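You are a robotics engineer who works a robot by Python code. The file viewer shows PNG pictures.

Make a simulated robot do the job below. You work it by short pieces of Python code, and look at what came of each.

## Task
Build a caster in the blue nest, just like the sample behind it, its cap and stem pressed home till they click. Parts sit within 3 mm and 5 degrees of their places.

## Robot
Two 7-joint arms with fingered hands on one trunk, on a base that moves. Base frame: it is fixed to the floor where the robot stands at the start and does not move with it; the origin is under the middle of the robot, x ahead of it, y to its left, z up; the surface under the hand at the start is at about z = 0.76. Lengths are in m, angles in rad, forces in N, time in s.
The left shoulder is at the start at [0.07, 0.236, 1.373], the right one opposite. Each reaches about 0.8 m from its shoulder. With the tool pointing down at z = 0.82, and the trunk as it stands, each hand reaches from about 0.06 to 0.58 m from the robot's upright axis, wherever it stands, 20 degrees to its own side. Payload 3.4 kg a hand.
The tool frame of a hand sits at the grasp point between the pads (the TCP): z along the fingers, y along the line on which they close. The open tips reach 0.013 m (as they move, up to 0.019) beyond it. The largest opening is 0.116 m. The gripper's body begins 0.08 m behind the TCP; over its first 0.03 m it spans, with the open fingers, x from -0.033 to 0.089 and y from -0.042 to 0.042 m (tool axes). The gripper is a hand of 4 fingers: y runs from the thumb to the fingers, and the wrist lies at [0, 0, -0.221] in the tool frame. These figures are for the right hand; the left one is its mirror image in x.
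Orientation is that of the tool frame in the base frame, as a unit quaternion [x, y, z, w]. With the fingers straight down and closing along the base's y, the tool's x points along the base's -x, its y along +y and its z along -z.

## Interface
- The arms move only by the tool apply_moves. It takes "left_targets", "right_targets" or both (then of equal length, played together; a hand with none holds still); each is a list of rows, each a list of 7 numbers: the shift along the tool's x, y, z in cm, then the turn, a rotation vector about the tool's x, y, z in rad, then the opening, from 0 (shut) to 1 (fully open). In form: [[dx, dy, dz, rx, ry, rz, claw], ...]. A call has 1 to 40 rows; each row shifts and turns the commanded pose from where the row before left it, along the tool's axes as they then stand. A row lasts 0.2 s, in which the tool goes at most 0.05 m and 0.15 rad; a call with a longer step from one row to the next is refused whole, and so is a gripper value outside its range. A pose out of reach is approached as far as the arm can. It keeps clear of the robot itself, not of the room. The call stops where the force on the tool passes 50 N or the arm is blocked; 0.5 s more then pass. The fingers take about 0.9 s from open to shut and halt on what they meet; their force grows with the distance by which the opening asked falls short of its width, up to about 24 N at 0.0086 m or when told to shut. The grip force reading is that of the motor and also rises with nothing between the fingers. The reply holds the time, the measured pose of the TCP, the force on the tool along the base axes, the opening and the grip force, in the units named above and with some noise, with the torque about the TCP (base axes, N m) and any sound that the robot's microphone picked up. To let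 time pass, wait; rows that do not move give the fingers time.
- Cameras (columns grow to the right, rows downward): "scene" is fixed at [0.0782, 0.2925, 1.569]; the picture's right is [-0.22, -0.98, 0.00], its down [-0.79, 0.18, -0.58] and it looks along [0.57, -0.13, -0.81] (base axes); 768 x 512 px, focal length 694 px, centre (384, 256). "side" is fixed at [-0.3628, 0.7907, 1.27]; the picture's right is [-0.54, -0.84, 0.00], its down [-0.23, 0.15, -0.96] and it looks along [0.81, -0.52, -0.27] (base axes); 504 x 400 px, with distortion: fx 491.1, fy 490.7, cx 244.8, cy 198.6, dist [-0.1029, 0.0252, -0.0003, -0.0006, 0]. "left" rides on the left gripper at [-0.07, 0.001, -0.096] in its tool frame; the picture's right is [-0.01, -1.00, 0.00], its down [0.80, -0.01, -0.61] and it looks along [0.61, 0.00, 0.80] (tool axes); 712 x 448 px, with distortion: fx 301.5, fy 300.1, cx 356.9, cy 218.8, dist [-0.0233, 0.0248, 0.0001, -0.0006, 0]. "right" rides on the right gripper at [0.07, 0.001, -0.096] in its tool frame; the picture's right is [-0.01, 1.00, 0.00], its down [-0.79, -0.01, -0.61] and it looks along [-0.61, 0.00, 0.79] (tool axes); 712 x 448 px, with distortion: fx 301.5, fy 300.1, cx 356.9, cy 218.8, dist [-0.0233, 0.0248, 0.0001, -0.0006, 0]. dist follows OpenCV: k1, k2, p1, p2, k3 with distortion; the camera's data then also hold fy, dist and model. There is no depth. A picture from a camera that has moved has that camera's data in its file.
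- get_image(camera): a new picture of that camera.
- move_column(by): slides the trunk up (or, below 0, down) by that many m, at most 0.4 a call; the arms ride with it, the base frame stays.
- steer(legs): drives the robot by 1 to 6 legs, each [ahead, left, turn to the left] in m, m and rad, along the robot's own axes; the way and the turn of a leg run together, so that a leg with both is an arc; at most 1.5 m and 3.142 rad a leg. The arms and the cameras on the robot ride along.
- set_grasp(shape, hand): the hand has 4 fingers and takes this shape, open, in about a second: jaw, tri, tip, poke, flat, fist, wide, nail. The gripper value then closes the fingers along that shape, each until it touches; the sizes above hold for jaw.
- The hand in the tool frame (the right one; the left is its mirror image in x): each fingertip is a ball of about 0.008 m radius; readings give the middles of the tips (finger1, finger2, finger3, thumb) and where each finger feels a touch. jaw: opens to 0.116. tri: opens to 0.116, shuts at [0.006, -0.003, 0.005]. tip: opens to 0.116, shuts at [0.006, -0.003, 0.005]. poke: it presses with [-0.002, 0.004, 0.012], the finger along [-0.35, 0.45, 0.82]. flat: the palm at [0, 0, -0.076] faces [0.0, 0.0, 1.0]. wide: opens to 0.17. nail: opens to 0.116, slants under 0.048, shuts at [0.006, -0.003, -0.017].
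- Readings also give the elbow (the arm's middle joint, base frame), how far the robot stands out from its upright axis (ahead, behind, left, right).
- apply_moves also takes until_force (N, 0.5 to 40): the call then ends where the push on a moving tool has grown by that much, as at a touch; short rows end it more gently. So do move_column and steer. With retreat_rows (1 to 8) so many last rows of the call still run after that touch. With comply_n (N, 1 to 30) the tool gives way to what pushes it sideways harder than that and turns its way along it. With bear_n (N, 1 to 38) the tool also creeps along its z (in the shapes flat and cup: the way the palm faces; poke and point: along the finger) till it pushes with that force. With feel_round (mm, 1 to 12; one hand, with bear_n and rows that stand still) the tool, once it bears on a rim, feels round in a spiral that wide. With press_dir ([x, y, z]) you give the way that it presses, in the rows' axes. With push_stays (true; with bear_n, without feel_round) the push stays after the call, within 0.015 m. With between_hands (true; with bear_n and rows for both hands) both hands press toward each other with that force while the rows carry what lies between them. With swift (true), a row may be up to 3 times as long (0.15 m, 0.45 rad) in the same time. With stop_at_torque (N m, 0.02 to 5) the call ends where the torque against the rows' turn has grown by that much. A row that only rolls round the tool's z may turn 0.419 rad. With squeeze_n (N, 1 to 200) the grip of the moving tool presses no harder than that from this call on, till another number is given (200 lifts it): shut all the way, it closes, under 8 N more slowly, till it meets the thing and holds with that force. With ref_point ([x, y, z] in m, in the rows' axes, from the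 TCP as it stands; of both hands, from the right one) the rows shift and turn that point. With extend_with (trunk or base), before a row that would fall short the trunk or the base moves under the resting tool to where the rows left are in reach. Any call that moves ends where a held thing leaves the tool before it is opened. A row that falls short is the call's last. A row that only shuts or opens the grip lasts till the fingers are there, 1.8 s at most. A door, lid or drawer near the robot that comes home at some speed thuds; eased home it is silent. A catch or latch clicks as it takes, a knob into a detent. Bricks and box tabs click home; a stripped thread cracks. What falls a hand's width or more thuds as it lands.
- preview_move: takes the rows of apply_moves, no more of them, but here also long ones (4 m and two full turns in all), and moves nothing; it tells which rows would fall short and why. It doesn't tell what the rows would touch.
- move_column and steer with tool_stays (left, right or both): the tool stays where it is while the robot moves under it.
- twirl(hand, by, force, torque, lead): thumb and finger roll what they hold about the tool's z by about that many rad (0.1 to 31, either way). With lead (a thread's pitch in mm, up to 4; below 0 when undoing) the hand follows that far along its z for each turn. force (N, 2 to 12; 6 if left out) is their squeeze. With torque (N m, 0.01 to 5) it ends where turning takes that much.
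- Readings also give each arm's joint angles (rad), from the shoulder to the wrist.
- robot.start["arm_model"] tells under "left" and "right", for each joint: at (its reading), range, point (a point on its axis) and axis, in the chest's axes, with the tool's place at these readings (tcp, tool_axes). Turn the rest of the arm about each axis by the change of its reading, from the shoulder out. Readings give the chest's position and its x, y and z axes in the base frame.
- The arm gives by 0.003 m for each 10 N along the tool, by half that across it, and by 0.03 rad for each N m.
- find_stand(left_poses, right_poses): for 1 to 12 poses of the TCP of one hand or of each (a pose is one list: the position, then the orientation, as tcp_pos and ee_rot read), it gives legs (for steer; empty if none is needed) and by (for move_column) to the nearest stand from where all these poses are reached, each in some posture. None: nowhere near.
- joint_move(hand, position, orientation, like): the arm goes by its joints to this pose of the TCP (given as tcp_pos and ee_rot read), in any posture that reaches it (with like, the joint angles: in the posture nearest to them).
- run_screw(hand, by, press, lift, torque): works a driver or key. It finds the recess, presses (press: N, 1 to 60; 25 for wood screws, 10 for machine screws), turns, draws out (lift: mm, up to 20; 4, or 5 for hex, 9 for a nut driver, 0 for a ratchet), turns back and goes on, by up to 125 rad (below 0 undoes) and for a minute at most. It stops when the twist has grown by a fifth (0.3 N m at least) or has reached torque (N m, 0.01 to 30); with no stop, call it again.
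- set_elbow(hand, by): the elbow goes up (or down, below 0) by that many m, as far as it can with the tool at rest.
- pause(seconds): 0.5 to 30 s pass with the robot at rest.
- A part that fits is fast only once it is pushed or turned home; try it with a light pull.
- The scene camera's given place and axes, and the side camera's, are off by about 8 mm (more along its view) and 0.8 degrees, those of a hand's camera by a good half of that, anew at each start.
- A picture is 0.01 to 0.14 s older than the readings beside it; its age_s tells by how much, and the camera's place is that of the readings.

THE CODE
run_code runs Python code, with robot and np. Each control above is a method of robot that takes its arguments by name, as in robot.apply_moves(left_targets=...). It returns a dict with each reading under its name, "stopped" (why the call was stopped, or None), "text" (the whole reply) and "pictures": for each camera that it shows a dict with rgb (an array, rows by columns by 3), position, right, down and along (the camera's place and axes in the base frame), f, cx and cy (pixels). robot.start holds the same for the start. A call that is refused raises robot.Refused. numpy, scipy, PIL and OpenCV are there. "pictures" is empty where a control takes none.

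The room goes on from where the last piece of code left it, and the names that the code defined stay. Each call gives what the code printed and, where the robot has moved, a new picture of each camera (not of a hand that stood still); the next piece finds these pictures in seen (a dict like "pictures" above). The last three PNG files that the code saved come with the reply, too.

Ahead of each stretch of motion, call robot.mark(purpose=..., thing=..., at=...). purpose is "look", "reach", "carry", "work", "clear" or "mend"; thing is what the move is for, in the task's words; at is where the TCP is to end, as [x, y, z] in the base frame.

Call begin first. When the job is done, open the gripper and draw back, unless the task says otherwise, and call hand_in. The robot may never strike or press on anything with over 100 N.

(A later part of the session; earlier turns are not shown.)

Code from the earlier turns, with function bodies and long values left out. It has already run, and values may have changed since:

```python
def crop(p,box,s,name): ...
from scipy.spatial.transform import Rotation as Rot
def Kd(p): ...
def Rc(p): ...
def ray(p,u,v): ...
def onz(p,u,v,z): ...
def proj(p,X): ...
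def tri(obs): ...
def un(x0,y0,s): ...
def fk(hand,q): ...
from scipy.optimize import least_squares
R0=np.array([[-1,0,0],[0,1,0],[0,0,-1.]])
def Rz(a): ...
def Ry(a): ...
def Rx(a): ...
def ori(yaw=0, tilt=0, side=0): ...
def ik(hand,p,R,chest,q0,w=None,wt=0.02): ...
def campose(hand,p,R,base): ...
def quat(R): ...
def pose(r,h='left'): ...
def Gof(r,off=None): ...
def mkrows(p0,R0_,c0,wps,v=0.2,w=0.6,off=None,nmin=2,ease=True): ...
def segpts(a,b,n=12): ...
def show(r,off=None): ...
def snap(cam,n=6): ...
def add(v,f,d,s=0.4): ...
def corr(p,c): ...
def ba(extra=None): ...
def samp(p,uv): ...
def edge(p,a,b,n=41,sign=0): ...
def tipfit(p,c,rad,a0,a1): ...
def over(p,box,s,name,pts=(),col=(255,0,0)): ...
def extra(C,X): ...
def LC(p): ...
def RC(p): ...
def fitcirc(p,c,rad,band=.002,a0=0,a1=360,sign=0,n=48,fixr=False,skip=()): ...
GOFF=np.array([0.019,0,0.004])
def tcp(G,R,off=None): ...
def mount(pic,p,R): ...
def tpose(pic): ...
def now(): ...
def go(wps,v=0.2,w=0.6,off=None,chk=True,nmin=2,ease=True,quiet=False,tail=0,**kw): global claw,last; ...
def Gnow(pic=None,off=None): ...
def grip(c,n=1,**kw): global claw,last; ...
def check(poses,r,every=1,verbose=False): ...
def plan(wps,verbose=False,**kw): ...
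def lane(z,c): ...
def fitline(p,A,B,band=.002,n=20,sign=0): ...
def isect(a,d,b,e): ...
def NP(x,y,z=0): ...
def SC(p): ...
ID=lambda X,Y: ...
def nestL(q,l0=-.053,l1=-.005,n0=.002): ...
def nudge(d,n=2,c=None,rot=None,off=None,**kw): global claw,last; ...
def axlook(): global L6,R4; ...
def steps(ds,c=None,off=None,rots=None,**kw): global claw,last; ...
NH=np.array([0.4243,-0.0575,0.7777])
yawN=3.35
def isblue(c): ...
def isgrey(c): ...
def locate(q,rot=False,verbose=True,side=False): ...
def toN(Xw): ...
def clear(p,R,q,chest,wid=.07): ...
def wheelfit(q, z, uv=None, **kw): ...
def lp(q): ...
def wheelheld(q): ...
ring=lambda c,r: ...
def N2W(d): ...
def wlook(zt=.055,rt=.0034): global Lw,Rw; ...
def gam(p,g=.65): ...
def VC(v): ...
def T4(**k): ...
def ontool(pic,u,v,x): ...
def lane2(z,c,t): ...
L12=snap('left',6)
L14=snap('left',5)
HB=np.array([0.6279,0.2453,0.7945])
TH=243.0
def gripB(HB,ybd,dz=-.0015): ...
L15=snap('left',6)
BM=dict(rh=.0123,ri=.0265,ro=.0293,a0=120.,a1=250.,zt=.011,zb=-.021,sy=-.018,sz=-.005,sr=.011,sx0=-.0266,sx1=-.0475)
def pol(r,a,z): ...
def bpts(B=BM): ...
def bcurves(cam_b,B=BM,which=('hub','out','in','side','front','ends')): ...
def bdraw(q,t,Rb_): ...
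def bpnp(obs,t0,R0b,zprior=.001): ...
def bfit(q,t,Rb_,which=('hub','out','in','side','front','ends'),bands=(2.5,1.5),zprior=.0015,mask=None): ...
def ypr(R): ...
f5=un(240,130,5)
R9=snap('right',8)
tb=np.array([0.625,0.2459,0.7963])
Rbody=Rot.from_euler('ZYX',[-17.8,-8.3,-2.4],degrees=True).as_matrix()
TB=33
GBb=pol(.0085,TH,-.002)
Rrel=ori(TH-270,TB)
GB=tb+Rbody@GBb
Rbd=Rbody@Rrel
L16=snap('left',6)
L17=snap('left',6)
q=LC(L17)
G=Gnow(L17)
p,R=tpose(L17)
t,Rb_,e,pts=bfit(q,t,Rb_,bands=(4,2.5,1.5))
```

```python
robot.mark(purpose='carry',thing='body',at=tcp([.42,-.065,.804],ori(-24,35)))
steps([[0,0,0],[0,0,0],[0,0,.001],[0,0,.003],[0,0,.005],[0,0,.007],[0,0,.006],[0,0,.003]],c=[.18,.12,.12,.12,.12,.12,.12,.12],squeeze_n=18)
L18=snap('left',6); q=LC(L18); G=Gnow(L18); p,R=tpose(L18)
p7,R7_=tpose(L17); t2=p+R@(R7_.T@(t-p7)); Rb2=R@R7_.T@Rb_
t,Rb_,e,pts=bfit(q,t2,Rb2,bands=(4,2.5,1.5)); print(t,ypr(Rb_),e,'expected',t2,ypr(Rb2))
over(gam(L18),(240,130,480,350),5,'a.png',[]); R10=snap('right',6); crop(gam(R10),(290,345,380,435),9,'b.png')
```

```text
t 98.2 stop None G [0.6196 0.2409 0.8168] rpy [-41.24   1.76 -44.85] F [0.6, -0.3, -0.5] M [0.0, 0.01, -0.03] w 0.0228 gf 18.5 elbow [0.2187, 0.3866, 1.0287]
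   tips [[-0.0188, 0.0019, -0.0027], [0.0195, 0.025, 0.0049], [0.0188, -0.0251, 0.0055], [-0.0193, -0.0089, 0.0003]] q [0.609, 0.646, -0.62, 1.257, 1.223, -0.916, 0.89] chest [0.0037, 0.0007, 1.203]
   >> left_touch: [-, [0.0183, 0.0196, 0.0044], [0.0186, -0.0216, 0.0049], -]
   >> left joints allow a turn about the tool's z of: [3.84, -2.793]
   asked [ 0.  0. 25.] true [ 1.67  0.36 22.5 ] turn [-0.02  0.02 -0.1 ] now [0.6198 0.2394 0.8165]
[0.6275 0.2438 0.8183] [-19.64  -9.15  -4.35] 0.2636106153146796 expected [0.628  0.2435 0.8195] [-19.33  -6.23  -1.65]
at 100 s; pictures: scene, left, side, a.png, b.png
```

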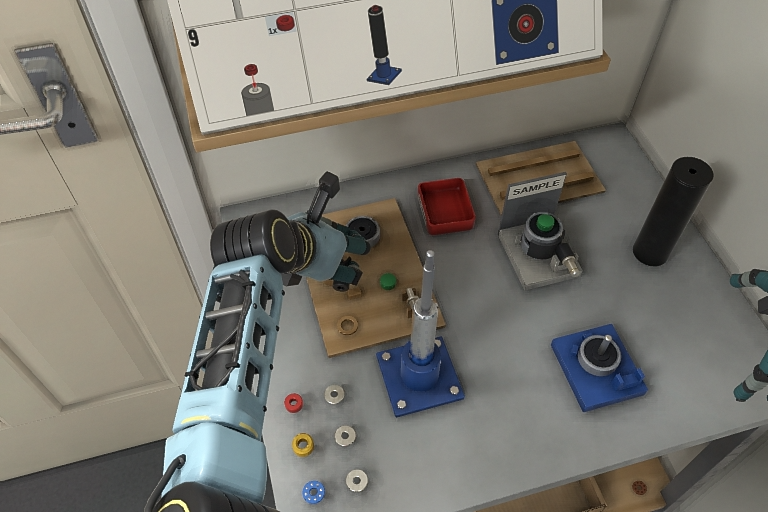

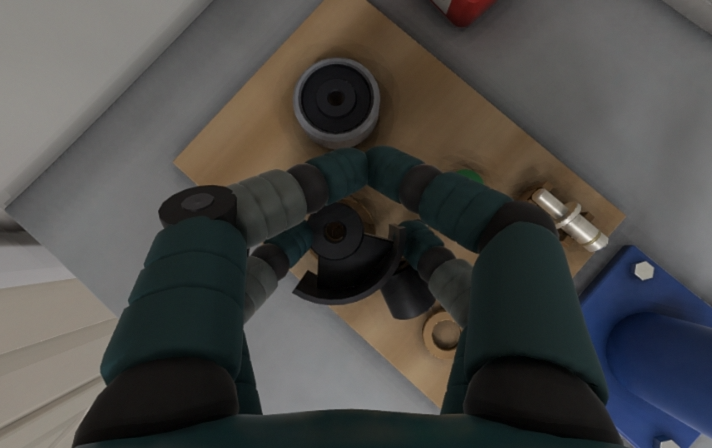

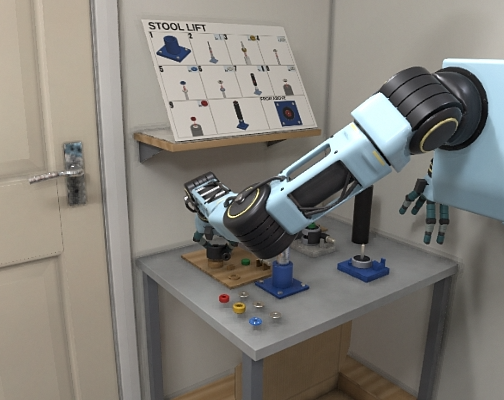

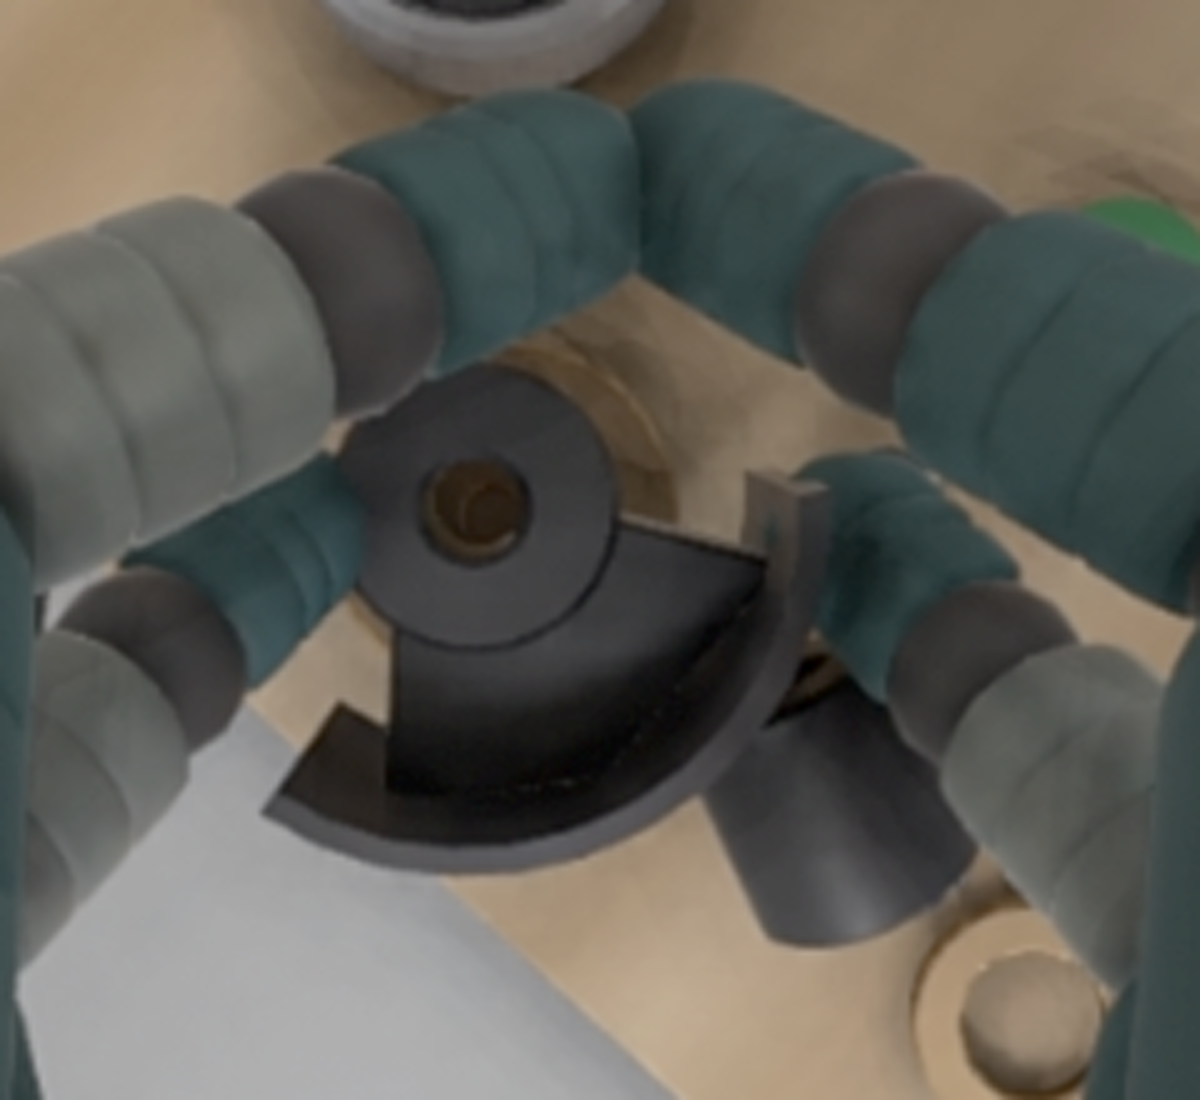

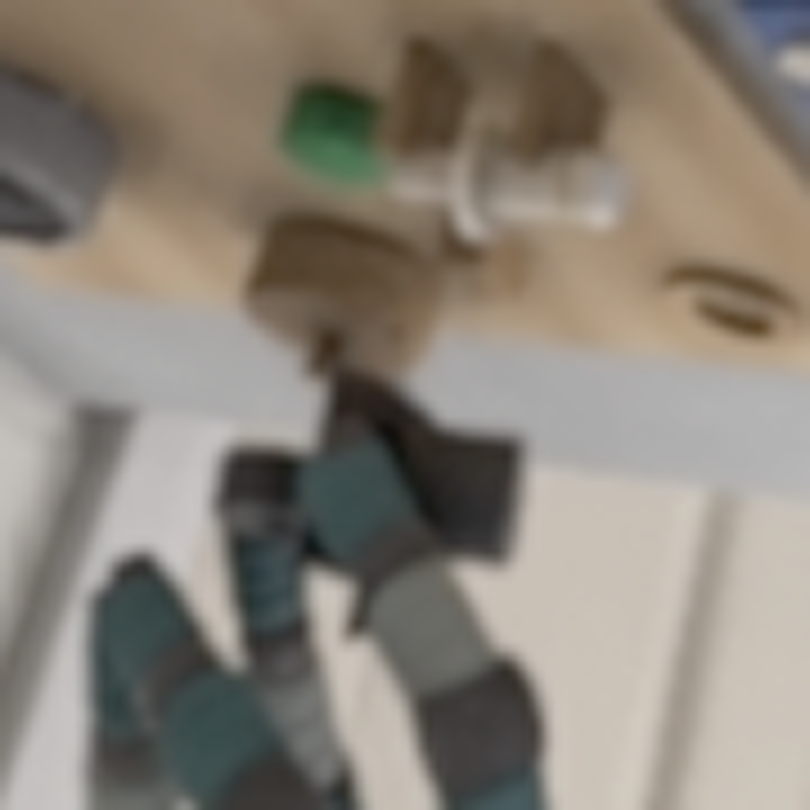

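```python
f5=un(240,130,5)
d=dict(hub=(474,508),TLo=(262,811),TRo=(829,487),BLi=(340,701),BRi=(748,470))
t,Rb_,res=bpnp([(q,k,np.array(f5(*v))) for k,v in d.items()],t,Rz(-19),zprior=.003); print(t,ypr(Rb_),res.round(1))
p,R=tpose(L18); offB=R.T@(t-p); RinB=R.T@Rb_; print('hub in tool',offB,'G in body',(Rb_.T@(G-t)*1000).round(1))
Rnb=Rz(yawN)@RinB.T; print('hand at nest',Rot.from_matrix(Rnb@R0.T).as_euler('yxz',degrees=True))
Gn=np.array([NH[0],NH[1],.8535])+Rnb@(GOFF-offB); print(Gn)
def lv(y): return Rz(y-Rot.from_matrix(Rnb@R0.T).as_euler('yxz',degrees=True)[2])@Rnb
W=[((0.59,0.262,0.838),lv(-43),.12),((0.515,0.29,0.855),lv(-42),.12),((0.415,0.30,.866),lv(-46),.12),((0.345,0.215,.866),lv(-66),.12),((0.34,0.09,.866),lv(-62),.12),((0.385,-0.012,0.872),lv(-36),.12),(Gn+[-.004,.006,.014],lv(-24),.12),(Gn,Rnb,.12)]
plan(W,v=.17)
```

```text
[0.6277 0.2437 0.8184] [-19.25  -6.15  -0.92] [ 0.4 -0.1 -0.2  0.  -0.1  0.1  0.1  0.1 -0.1 -0.2]
hub in tool [0.0159 0.0086 0.0045] G in body [-6.2 -6.5 -1.4]
hand at nest [-35.3862  -0.0983 -22.2243]
[ 0.4185 -0.0644  0.8521]
23 rows
min clearance post 0.032 shelf 0.034 ikerr 0.0001 maxq4 2.41 end q [ 0.37  0.11 -1.03  1.89 -0.01 -1.5   2.27] elbow [0.184 0.24  0.953]
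every row is in reach
left fingertips at the last pose, as now bent (base frame): [[0.443, -0.072, 0.88], [0.427, -0.04, 0.852], [0.408, -0.087, 0.852], [0.44, -0.082, 0.878]]
at 104 s; pictures: scene, side
```

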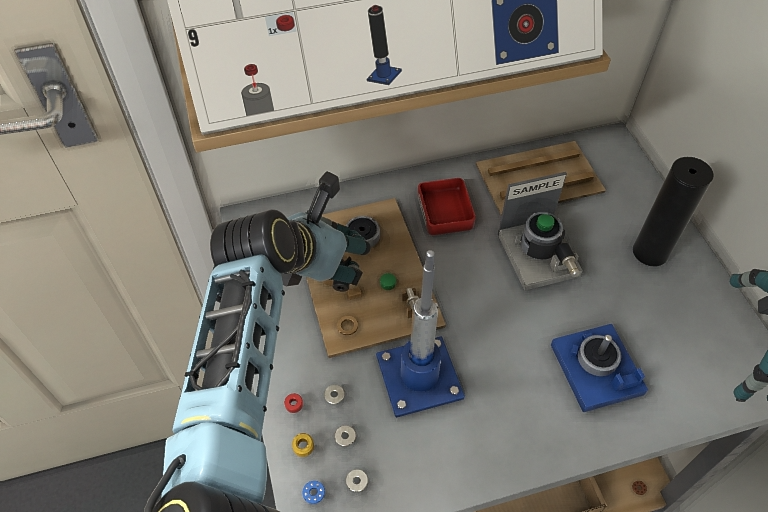

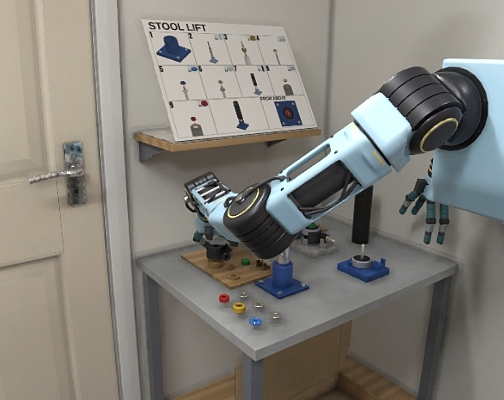

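```python
go(W,v=0.17,chk=False)
L19=snap('left',5); R11=snap('right',4)
crop(gam(L19),(240,130,480,350),5,'a.png'); crop(gam(R11),(310,205,470,405),6,'b.png')
```

```text
t 111.5 stop None G [ 0.416  -0.0633  0.8533] rpy [-35.16  -0.15 -22.43] F [-0.3, 0.4, 0.2] M [0.01, -0.02, -0.02] w 0.0228 gf 18.1 elbow [0.1647, 0.2294, 0.9446]
   tips [[-0.0188, 0.0019, -0.0027], [0.0195, 0.025, 0.0049], [0.0188, -0.0251, 0.0055], [-0.0193, -0.0089, 0.0003]] q [0.295, 0.063, -0.967, 1.908, -0.066, -1.51, 2.182] chest [0.0024, -0.0008, 1.2025]
   >> left_touch: [-, [0.018, 0.02, 0.0049], [0.0177, -0.0199, 0.0054], -]
   >> left joints allow a turn about the tool's z of: [6.283, -0.873]
at 112 s; pictures: scene, left, side, a.png, b.png
```

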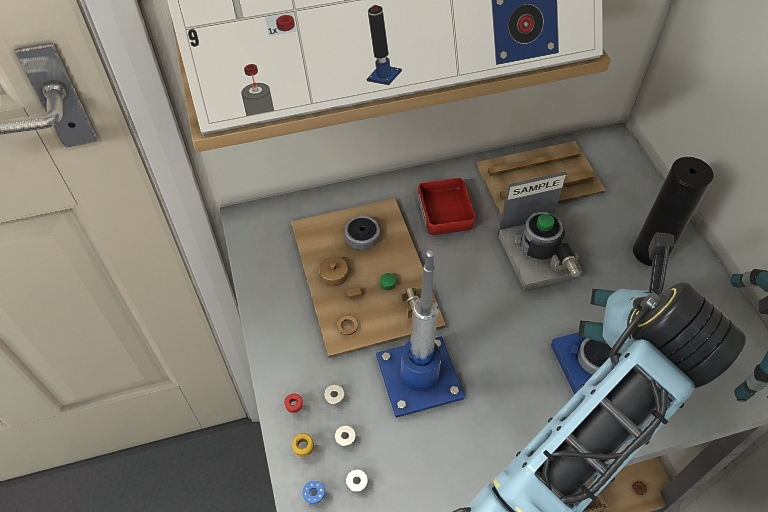

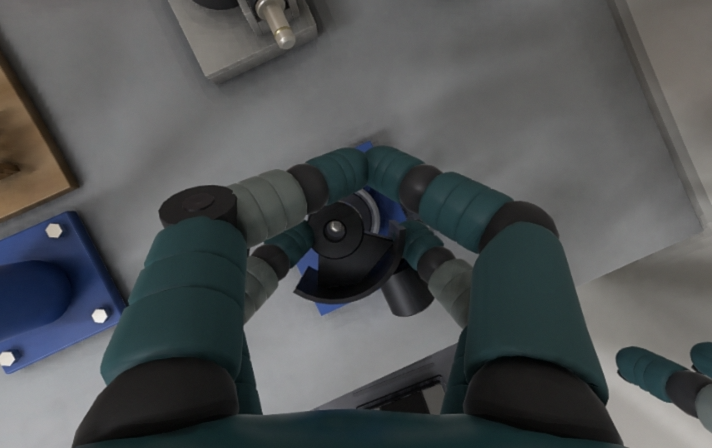

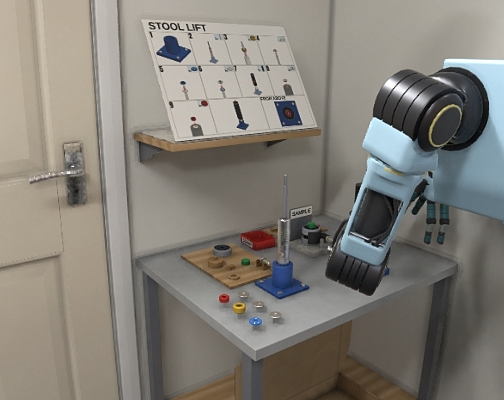

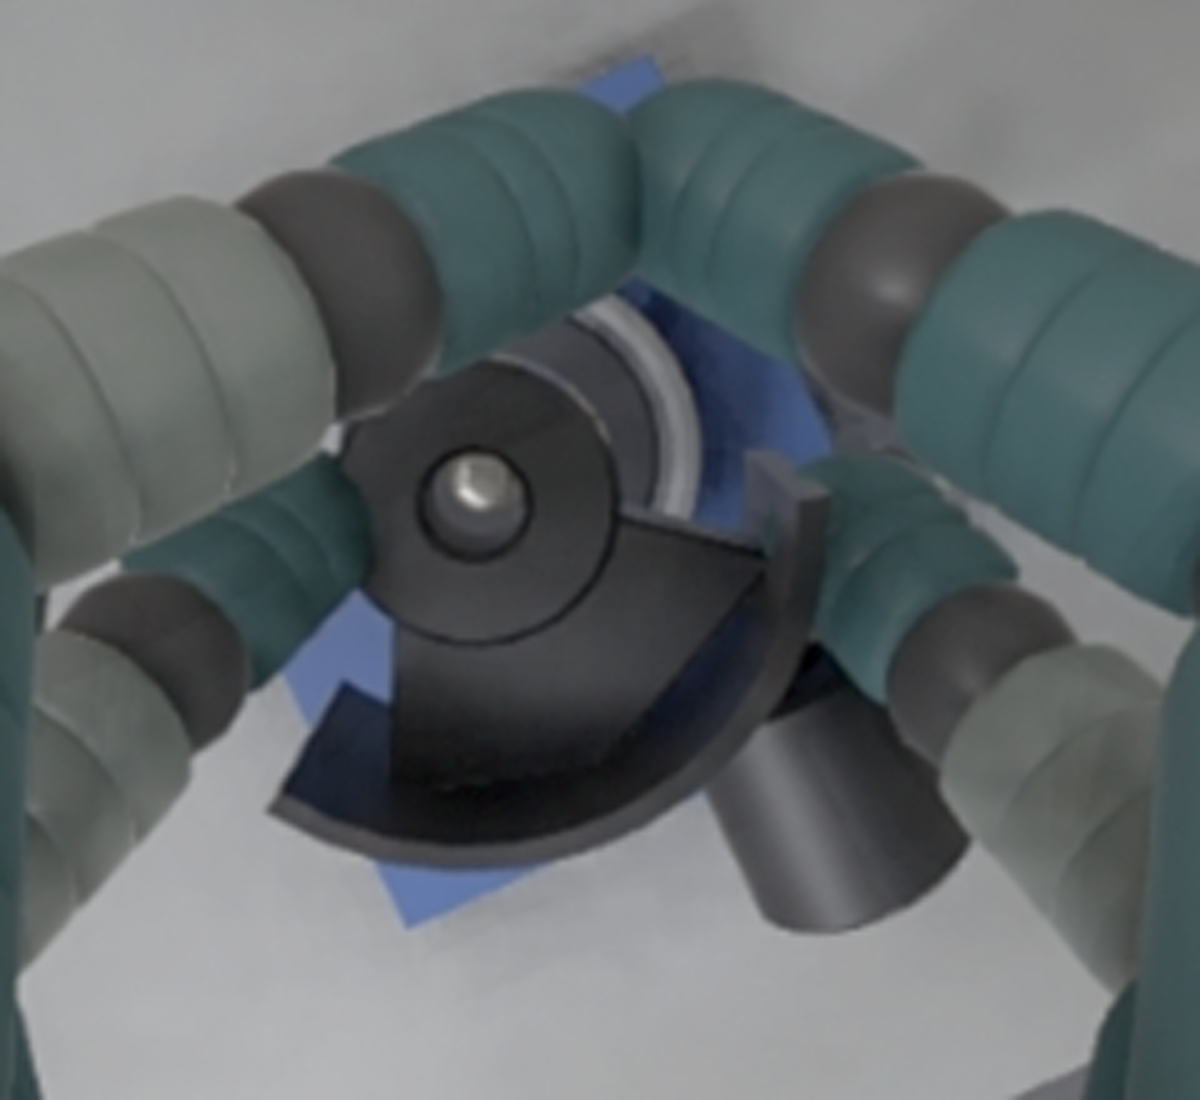

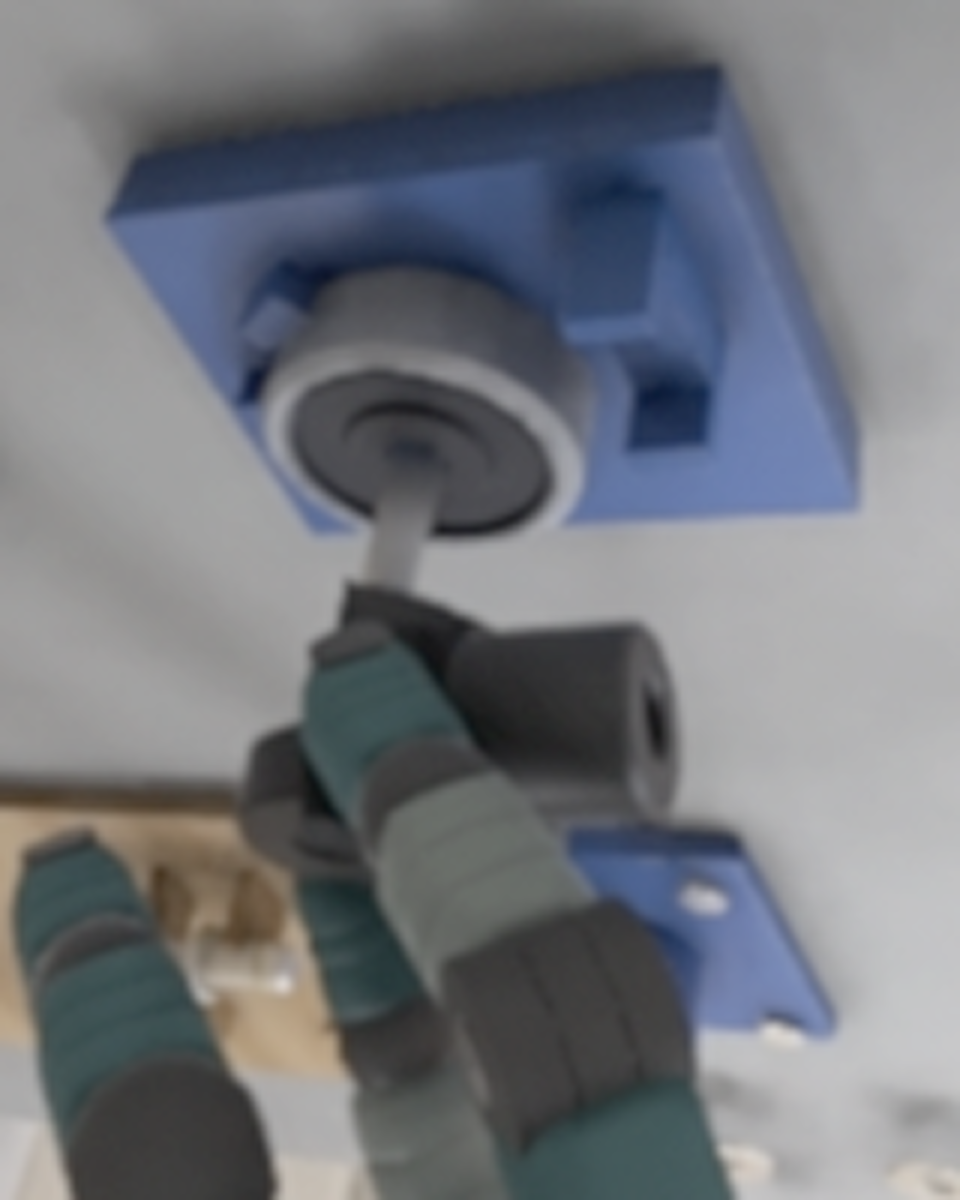

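```python
def bmeas(Lp,Rp,dl,dr,fr=un(310,205,6),show_=True):
    q=locate(LC(Lp)); qr=locate(RC(Rp),side=True); p,R=lp(q)
    obs=[(q,k,np.array(f5(*v))) for k,v in dl.items()]+[(qr,k,np.array(fr(*v))) for k,v in dr.items()]
    t,Rb_,res=bpnp(obs,p+R@offB,R@RinB,zprior=.001); print('hub',toN(t),'ypr vs nest',ypr(Rz(-yawN)@Rb_),res.round(1))
    print('bore bottom',toN(t+Rb_@[0,0,-.01]),'socket face',toN(t+Rb_@bpts()['sock']))
    return q,qr,p,R,t,Rb_
q,qr,p,R,t,Rb_=bmeas(L19,R11,dict(hub=(474,503),TLo=(267,810),TRo=(830,493),BLi=(344,681),BRi=(749,448)),{})
q,qr,p,R,t,Rb_=bmeas(L19,R11,dict(hub=(474,503),TLo=(267,810),TRo=(830,493),BLi=(344,681),BRi=(749,448)),dict(sock=(655,717),BRo=(347,581)))
print('axle tip',toN(onz(q,*f5(481,481),NH[2]+.055)))
over(gam(R11),(330,280,440,370),9,'b.png',list(proj(qr,[t+Rb_@v for v in bpts().values()]))+list(proj(qr,[t+Rb_@[BM['sx1'],BM['sy']+.011*np.cos(a),BM['sz']+.011*np.sin(a)] for a in np.linspace(0,6.28,30)])))
```

```text
locate [8 0 3 8] [ -0.83  -0.77   0.42  -0.08  -0.07 -12.39] res mm 0.12
locate [10 37 12  0] [ 0.48 -2.15  1.43  0.21 -0.01  0.23] res mm 0.05
hub [-2.21  0.22 77.72] ypr vs nest [-0.52 -3.68 -2.15] [ 0.4  0.1 -0.1  0.2 -0.2 -0.2 -0.  -0.3 -0.   0.2]
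bore bottom [-1.57 -0.16 67.75] socket face [-49.5  -17.53  70.36]
locate [8 0 3 8] [ -0.83  -0.77   0.42  -0.08  -0.07 -12.39] res mm 0.12
locate [10 37 12  0] [ 0.48 -2.15  1.43  0.21 -0.01  0.23] res mm 0.05
hub [-2.04  0.22 78.93] ypr vs nest [-0.29 -3.78 -2.64] [ 0.  -0.  -0.7  0.7  0.1 -0.4  0.  -0.3  0.4 -0.4  0.3  0.   0.5 -0.7]
bore bottom [-1.38 -0.25 68.96] socket face [-49.25 -17.76  71.64]
axle tip [-1.4  0.7 55. ]
at 112 s; pictures: b.png
```

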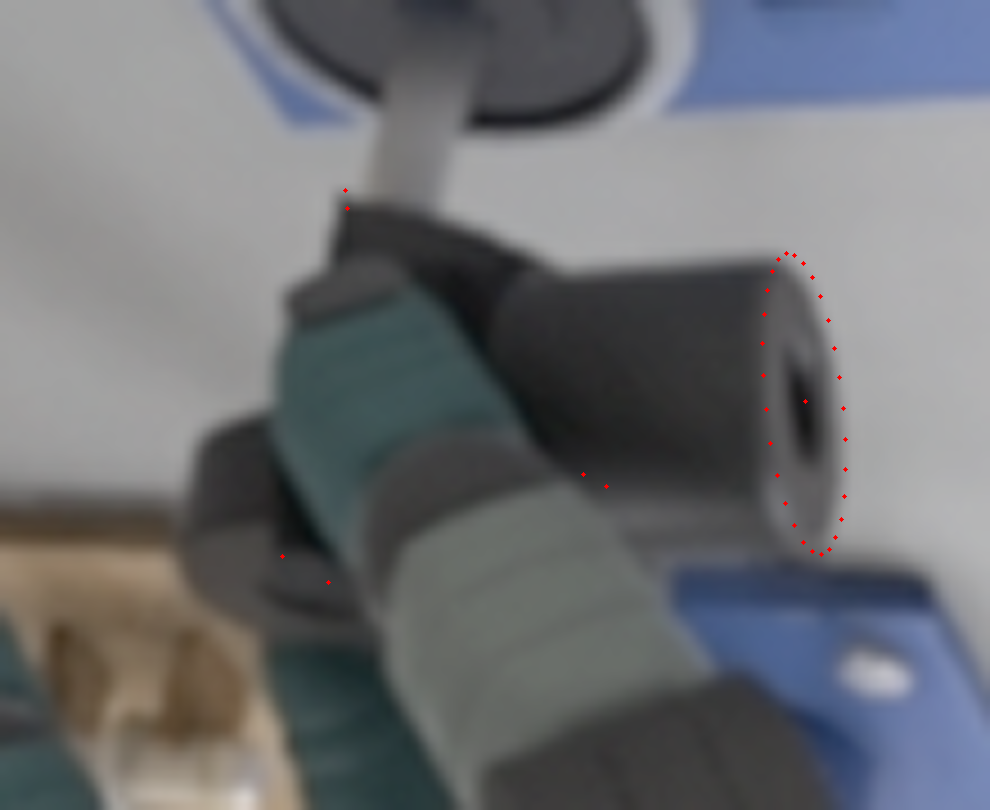

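```python
offB=R.T@(t-p); RinB=R.T@Rb_; offBB=R.T@(t+Rb_@[0,0,-.01]-p)
rot=Rz(yawN)@Rot.from_euler('ZYX',[0,.5,.3],degrees=True).as_matrix()@Rb_.T
nudge(N2W([0,.6,-10.5]),n=5,rot=rot,off=offBB)
L20=snap('left',4); R12=snap('right',3)
crop(gam(L20),(240,130,480,350),5,'a.png'); crop(gam(R12),(310,205,470,405),6,'b.png'); crop(gam(L20,.55),(310,205,360,255),16,'c.png')
```

```text
t 115.7 stop None G [ 0.4224 -0.0568  0.835 ] rpy [-29.94   0.9  -22.08] F [0.7, -0.4, -0.5] M [-0.01, -0.04, 0.0] w 0.0228 gf 18.2 elbow [0.1787, 0.2159, 0.9527]
   tips [[-0.0188, 0.0019, -0.0027], [0.0195, 0.025, 0.0049], [0.0188, -0.0251, 0.0055], [-0.0193, -0.0089, 0.0003]] q [0.339, 0.021, -0.96, 1.824, -0.014, -1.571, 2.171] chest [0.0013, -0.0009, 1.2026]
   >> left_touch: [-, [0.0186, 0.0196, 0.005], [0.0177, -0.0203, 0.0048], -]
   >> left joints allow a turn about the tool's z of: [6.283, -0.698]
   asked [ -0.04   0.6  -10.5 ] true [  0.69   0.1  -10.25] read [ -0.6    0.13 -11.12] turn [ 0.23 -0.09 -0.12] now [ 0.4243 -0.057   0.836 ]
at 116 s; pictures: scene, left, side, a.png, b.png, c.png
```

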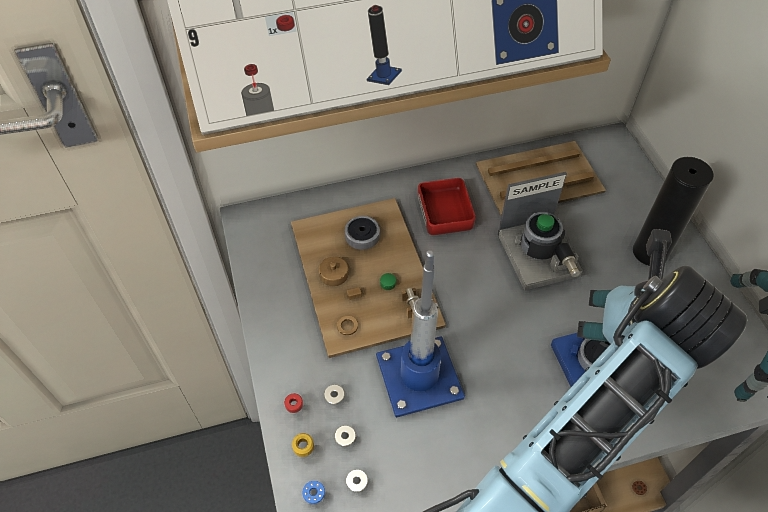

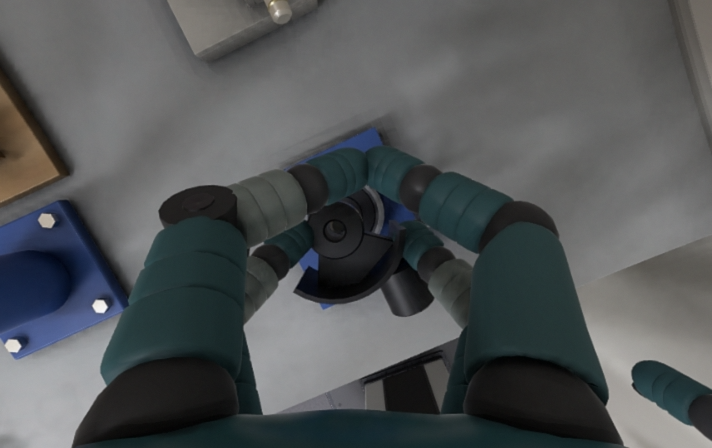

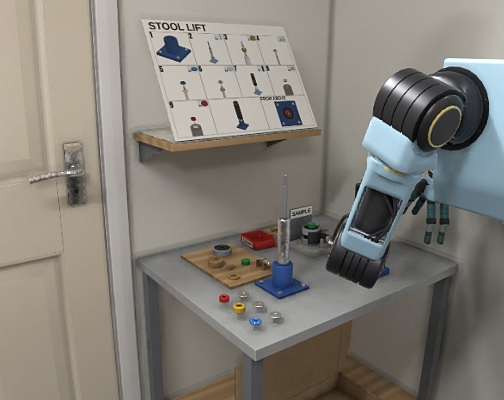

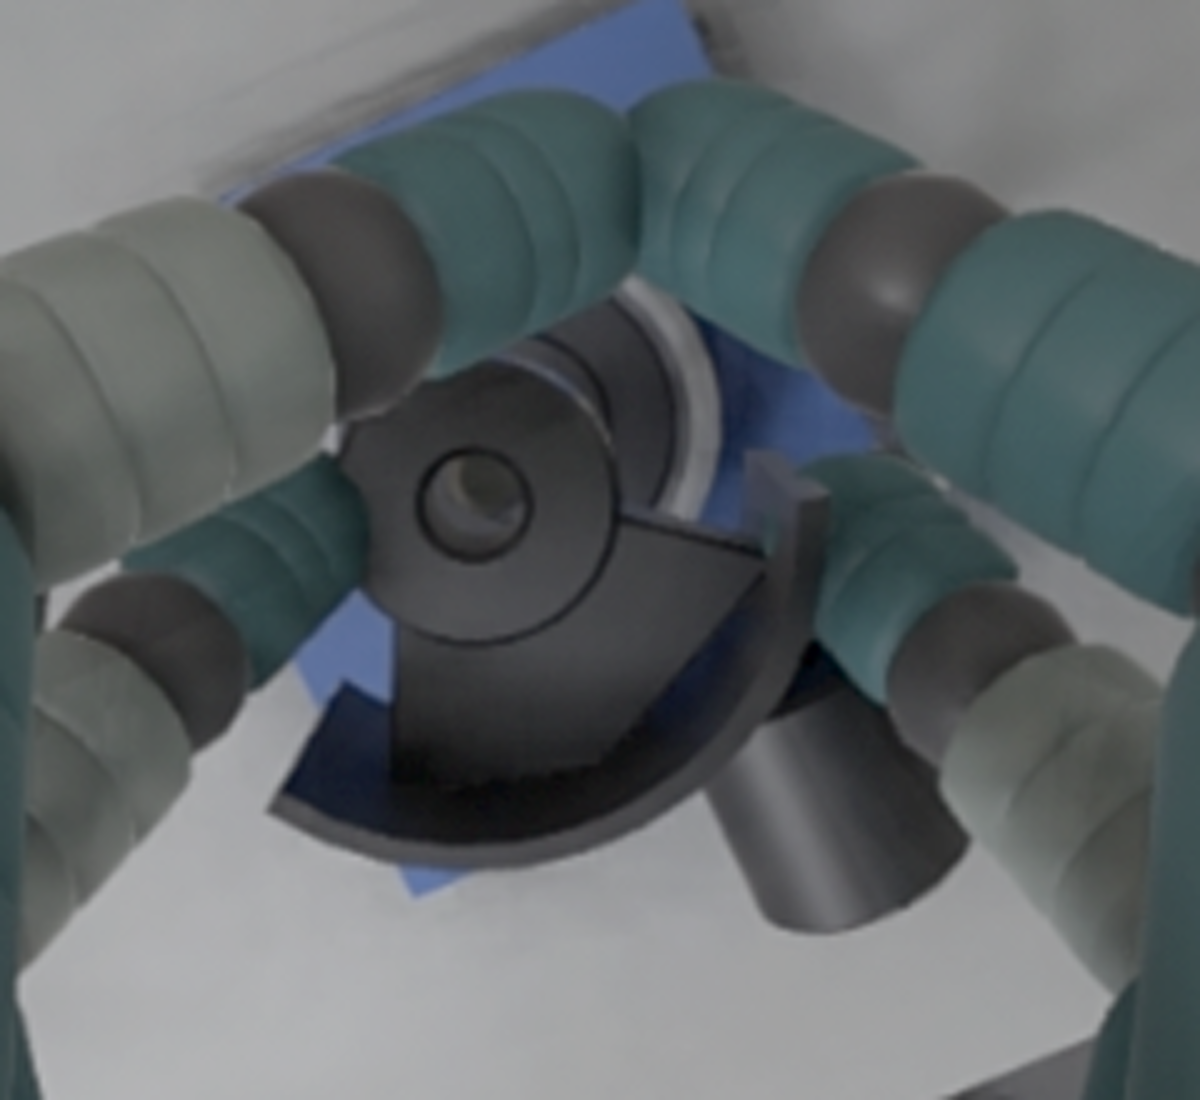

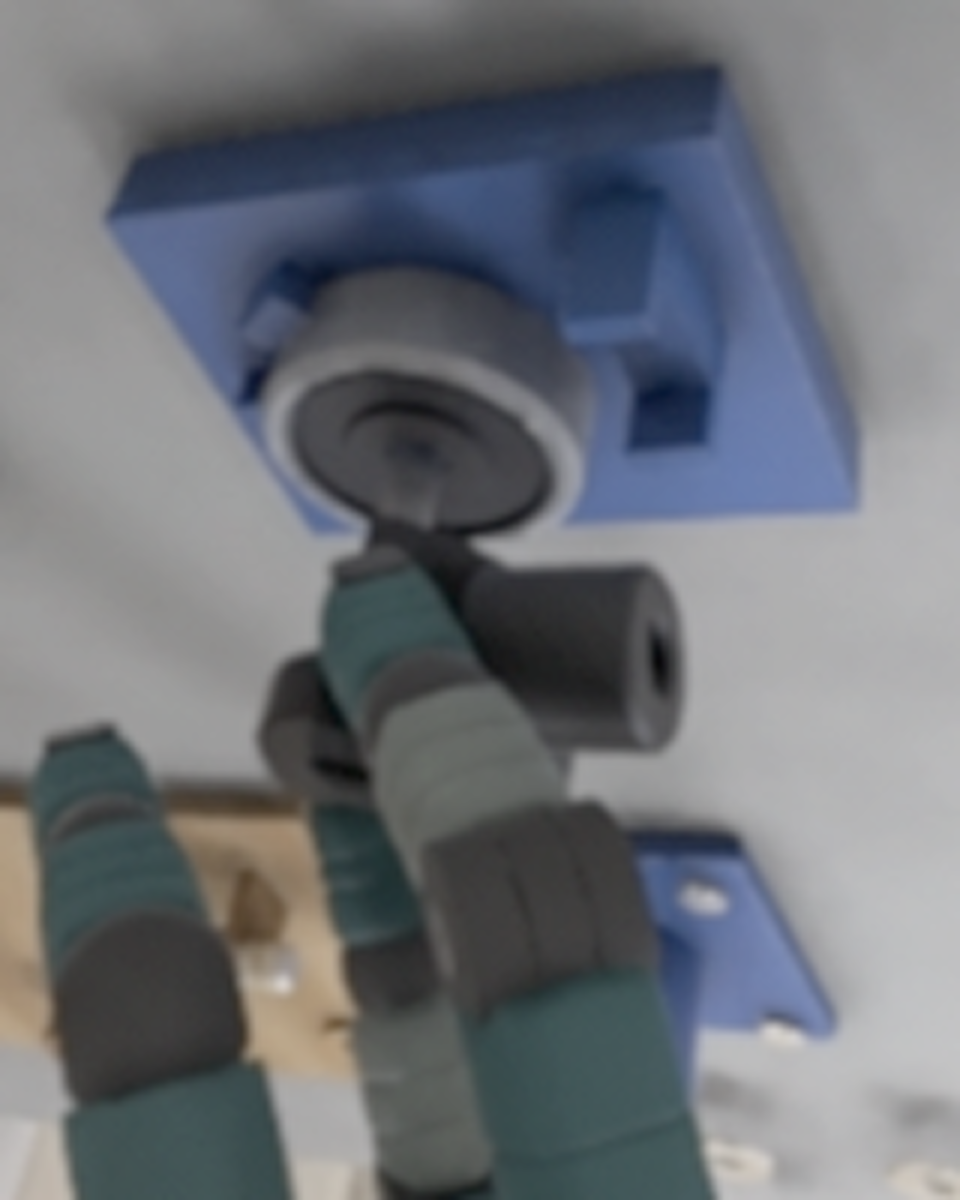

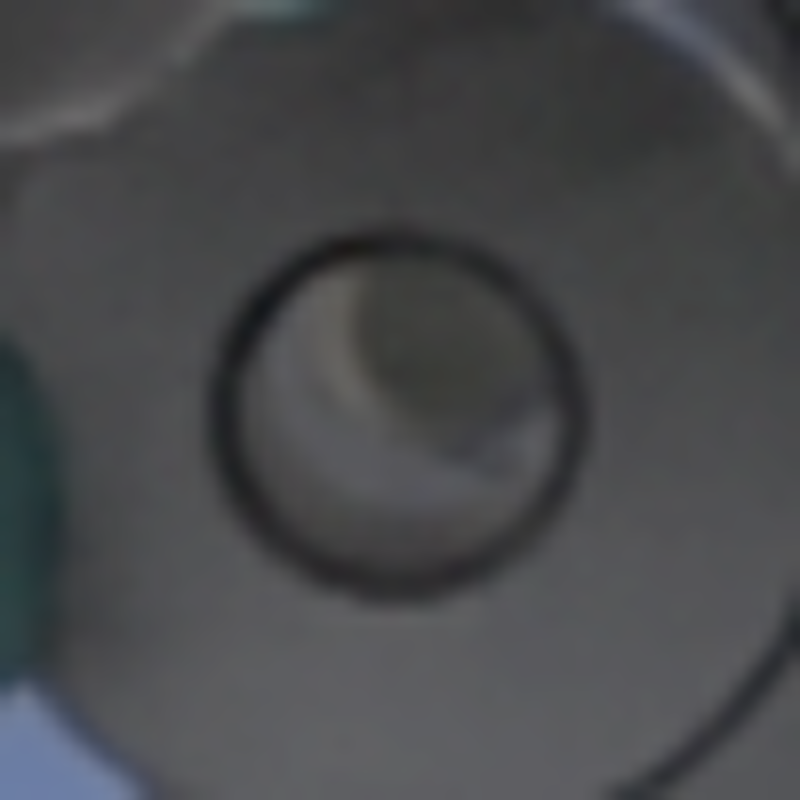

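```python
DL=dict(hub=(474,503),TLo=(267,810),TRo=(830,493),BLi=(344,681),BRi=(749,448))
q,qr,p,R,t,Rb_=bmeas(L20,R12,DL,dict(sock=(660,657)))
f16=un(310,205,16)
for z in(.055,): print('axle tip',toN(onz(q,*f16(447,325),NH[2]+z)))
over(gam(L20,.55),(310,205,360,255),16,'c.png',list(proj(q,[t+Rb_@pol(.0045,a,-.01) for a in range(0,360,10)]))+list(proj(q,[onz(q,*f16(447,325),NH[2]+.055)+pol(.0027,a,0) for a in range(0,360,20)])))
```

```text
locate [ 4 16  1  3] [-0.24 -0.68  3.03 -0.04  0.08  1.35] res mm 0.04
locate [12 37 11  0] [ 0.47 -2.02  1.28  0.37 -0.12 -0.31] res mm 0.06
hub [-0.59  0.15 69.1 ] ypr vs nest [0.24 0.34 1.29] [ 0.5  0.3  0.1  0.  -0.2  0.2 -0.1 -0.3 -0.3  0.4 -1.1  0.1]
bore bottom [-0.65  0.37 59.1 ] socket face [-48.04 -17.94  63.97]
axle tip [-0.32 -0.14 55.  ]
at 116 s; pictures: c.png
```

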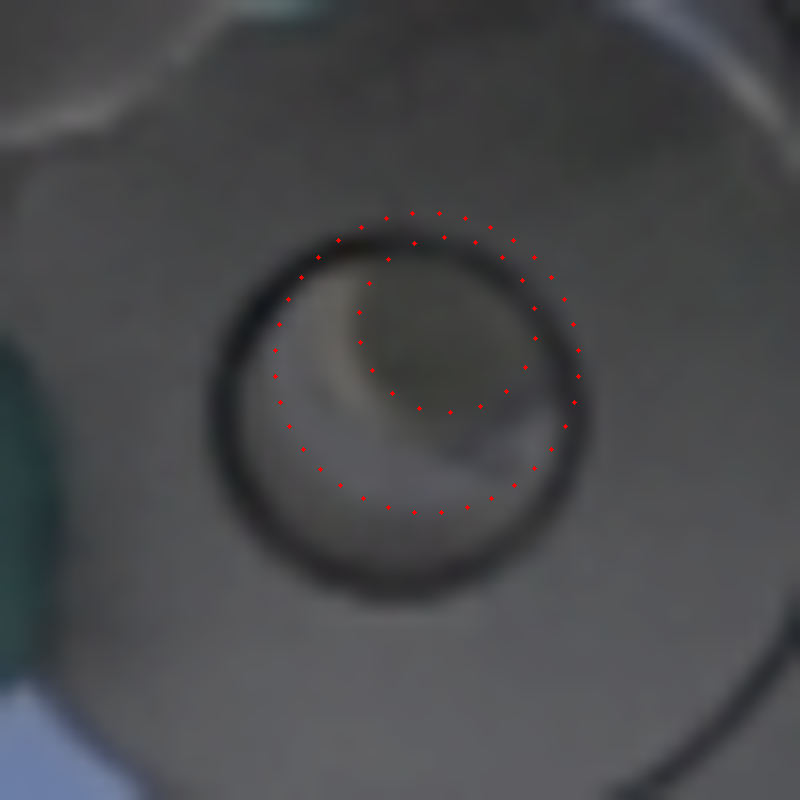

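```python
steps([N2W([.1,-.2,-1.5]),[0,0,-.0025],[0,0,-.003],[0,0,-.004],[0,0,-.005],[0,0,-.005],[0,0,-.005]],off=offBB,until_force=3.5)
L21=snap('left',4); R13=snap('right',3)
crop(gam(L21),(240,130,480,350),5,'a.png'); crop(gam(R13),(310,205,470,405),6,'b.png')
```

```text
t 120.1 stop None G [ 0.4229 -0.0569  0.811 ] rpy [-29.94   0.9  -22.08] F [-0.1, 0.2, -0.3] M [-0.01, 0.01, -0.01] w 0.0228 gf 18.0 elbow [0.1726, 0.2195, 0.9472]
   tips [[-0.0188, 0.0019, -0.0027], [0.0195, 0.025, 0.0049], [0.0188, -0.0251, 0.0055], [-0.0193, -0.0089, 0.0003]] q [0.309, 0.035, -0.97, 1.773, -0.033, -1.492, 2.18] chest [0.0013, -0.0008, 1.2026]
   >> left_touch: [-, [0.0183, 0.0206, 0.0043], [0.0178, -0.0202, 0.0051], -]
   >> left joints allow a turn about the tool's z of: [6.283, -0.698]
   asked [  0.11  -0.19 -26.  ] true [ -1.85  -0.63 -24.8 ] turn [-0.01  0.02  0.  ] now [ 0.423  -0.0573  0.8099]
at 121 s; pictures: scene, left, side, a.png, b.png
```

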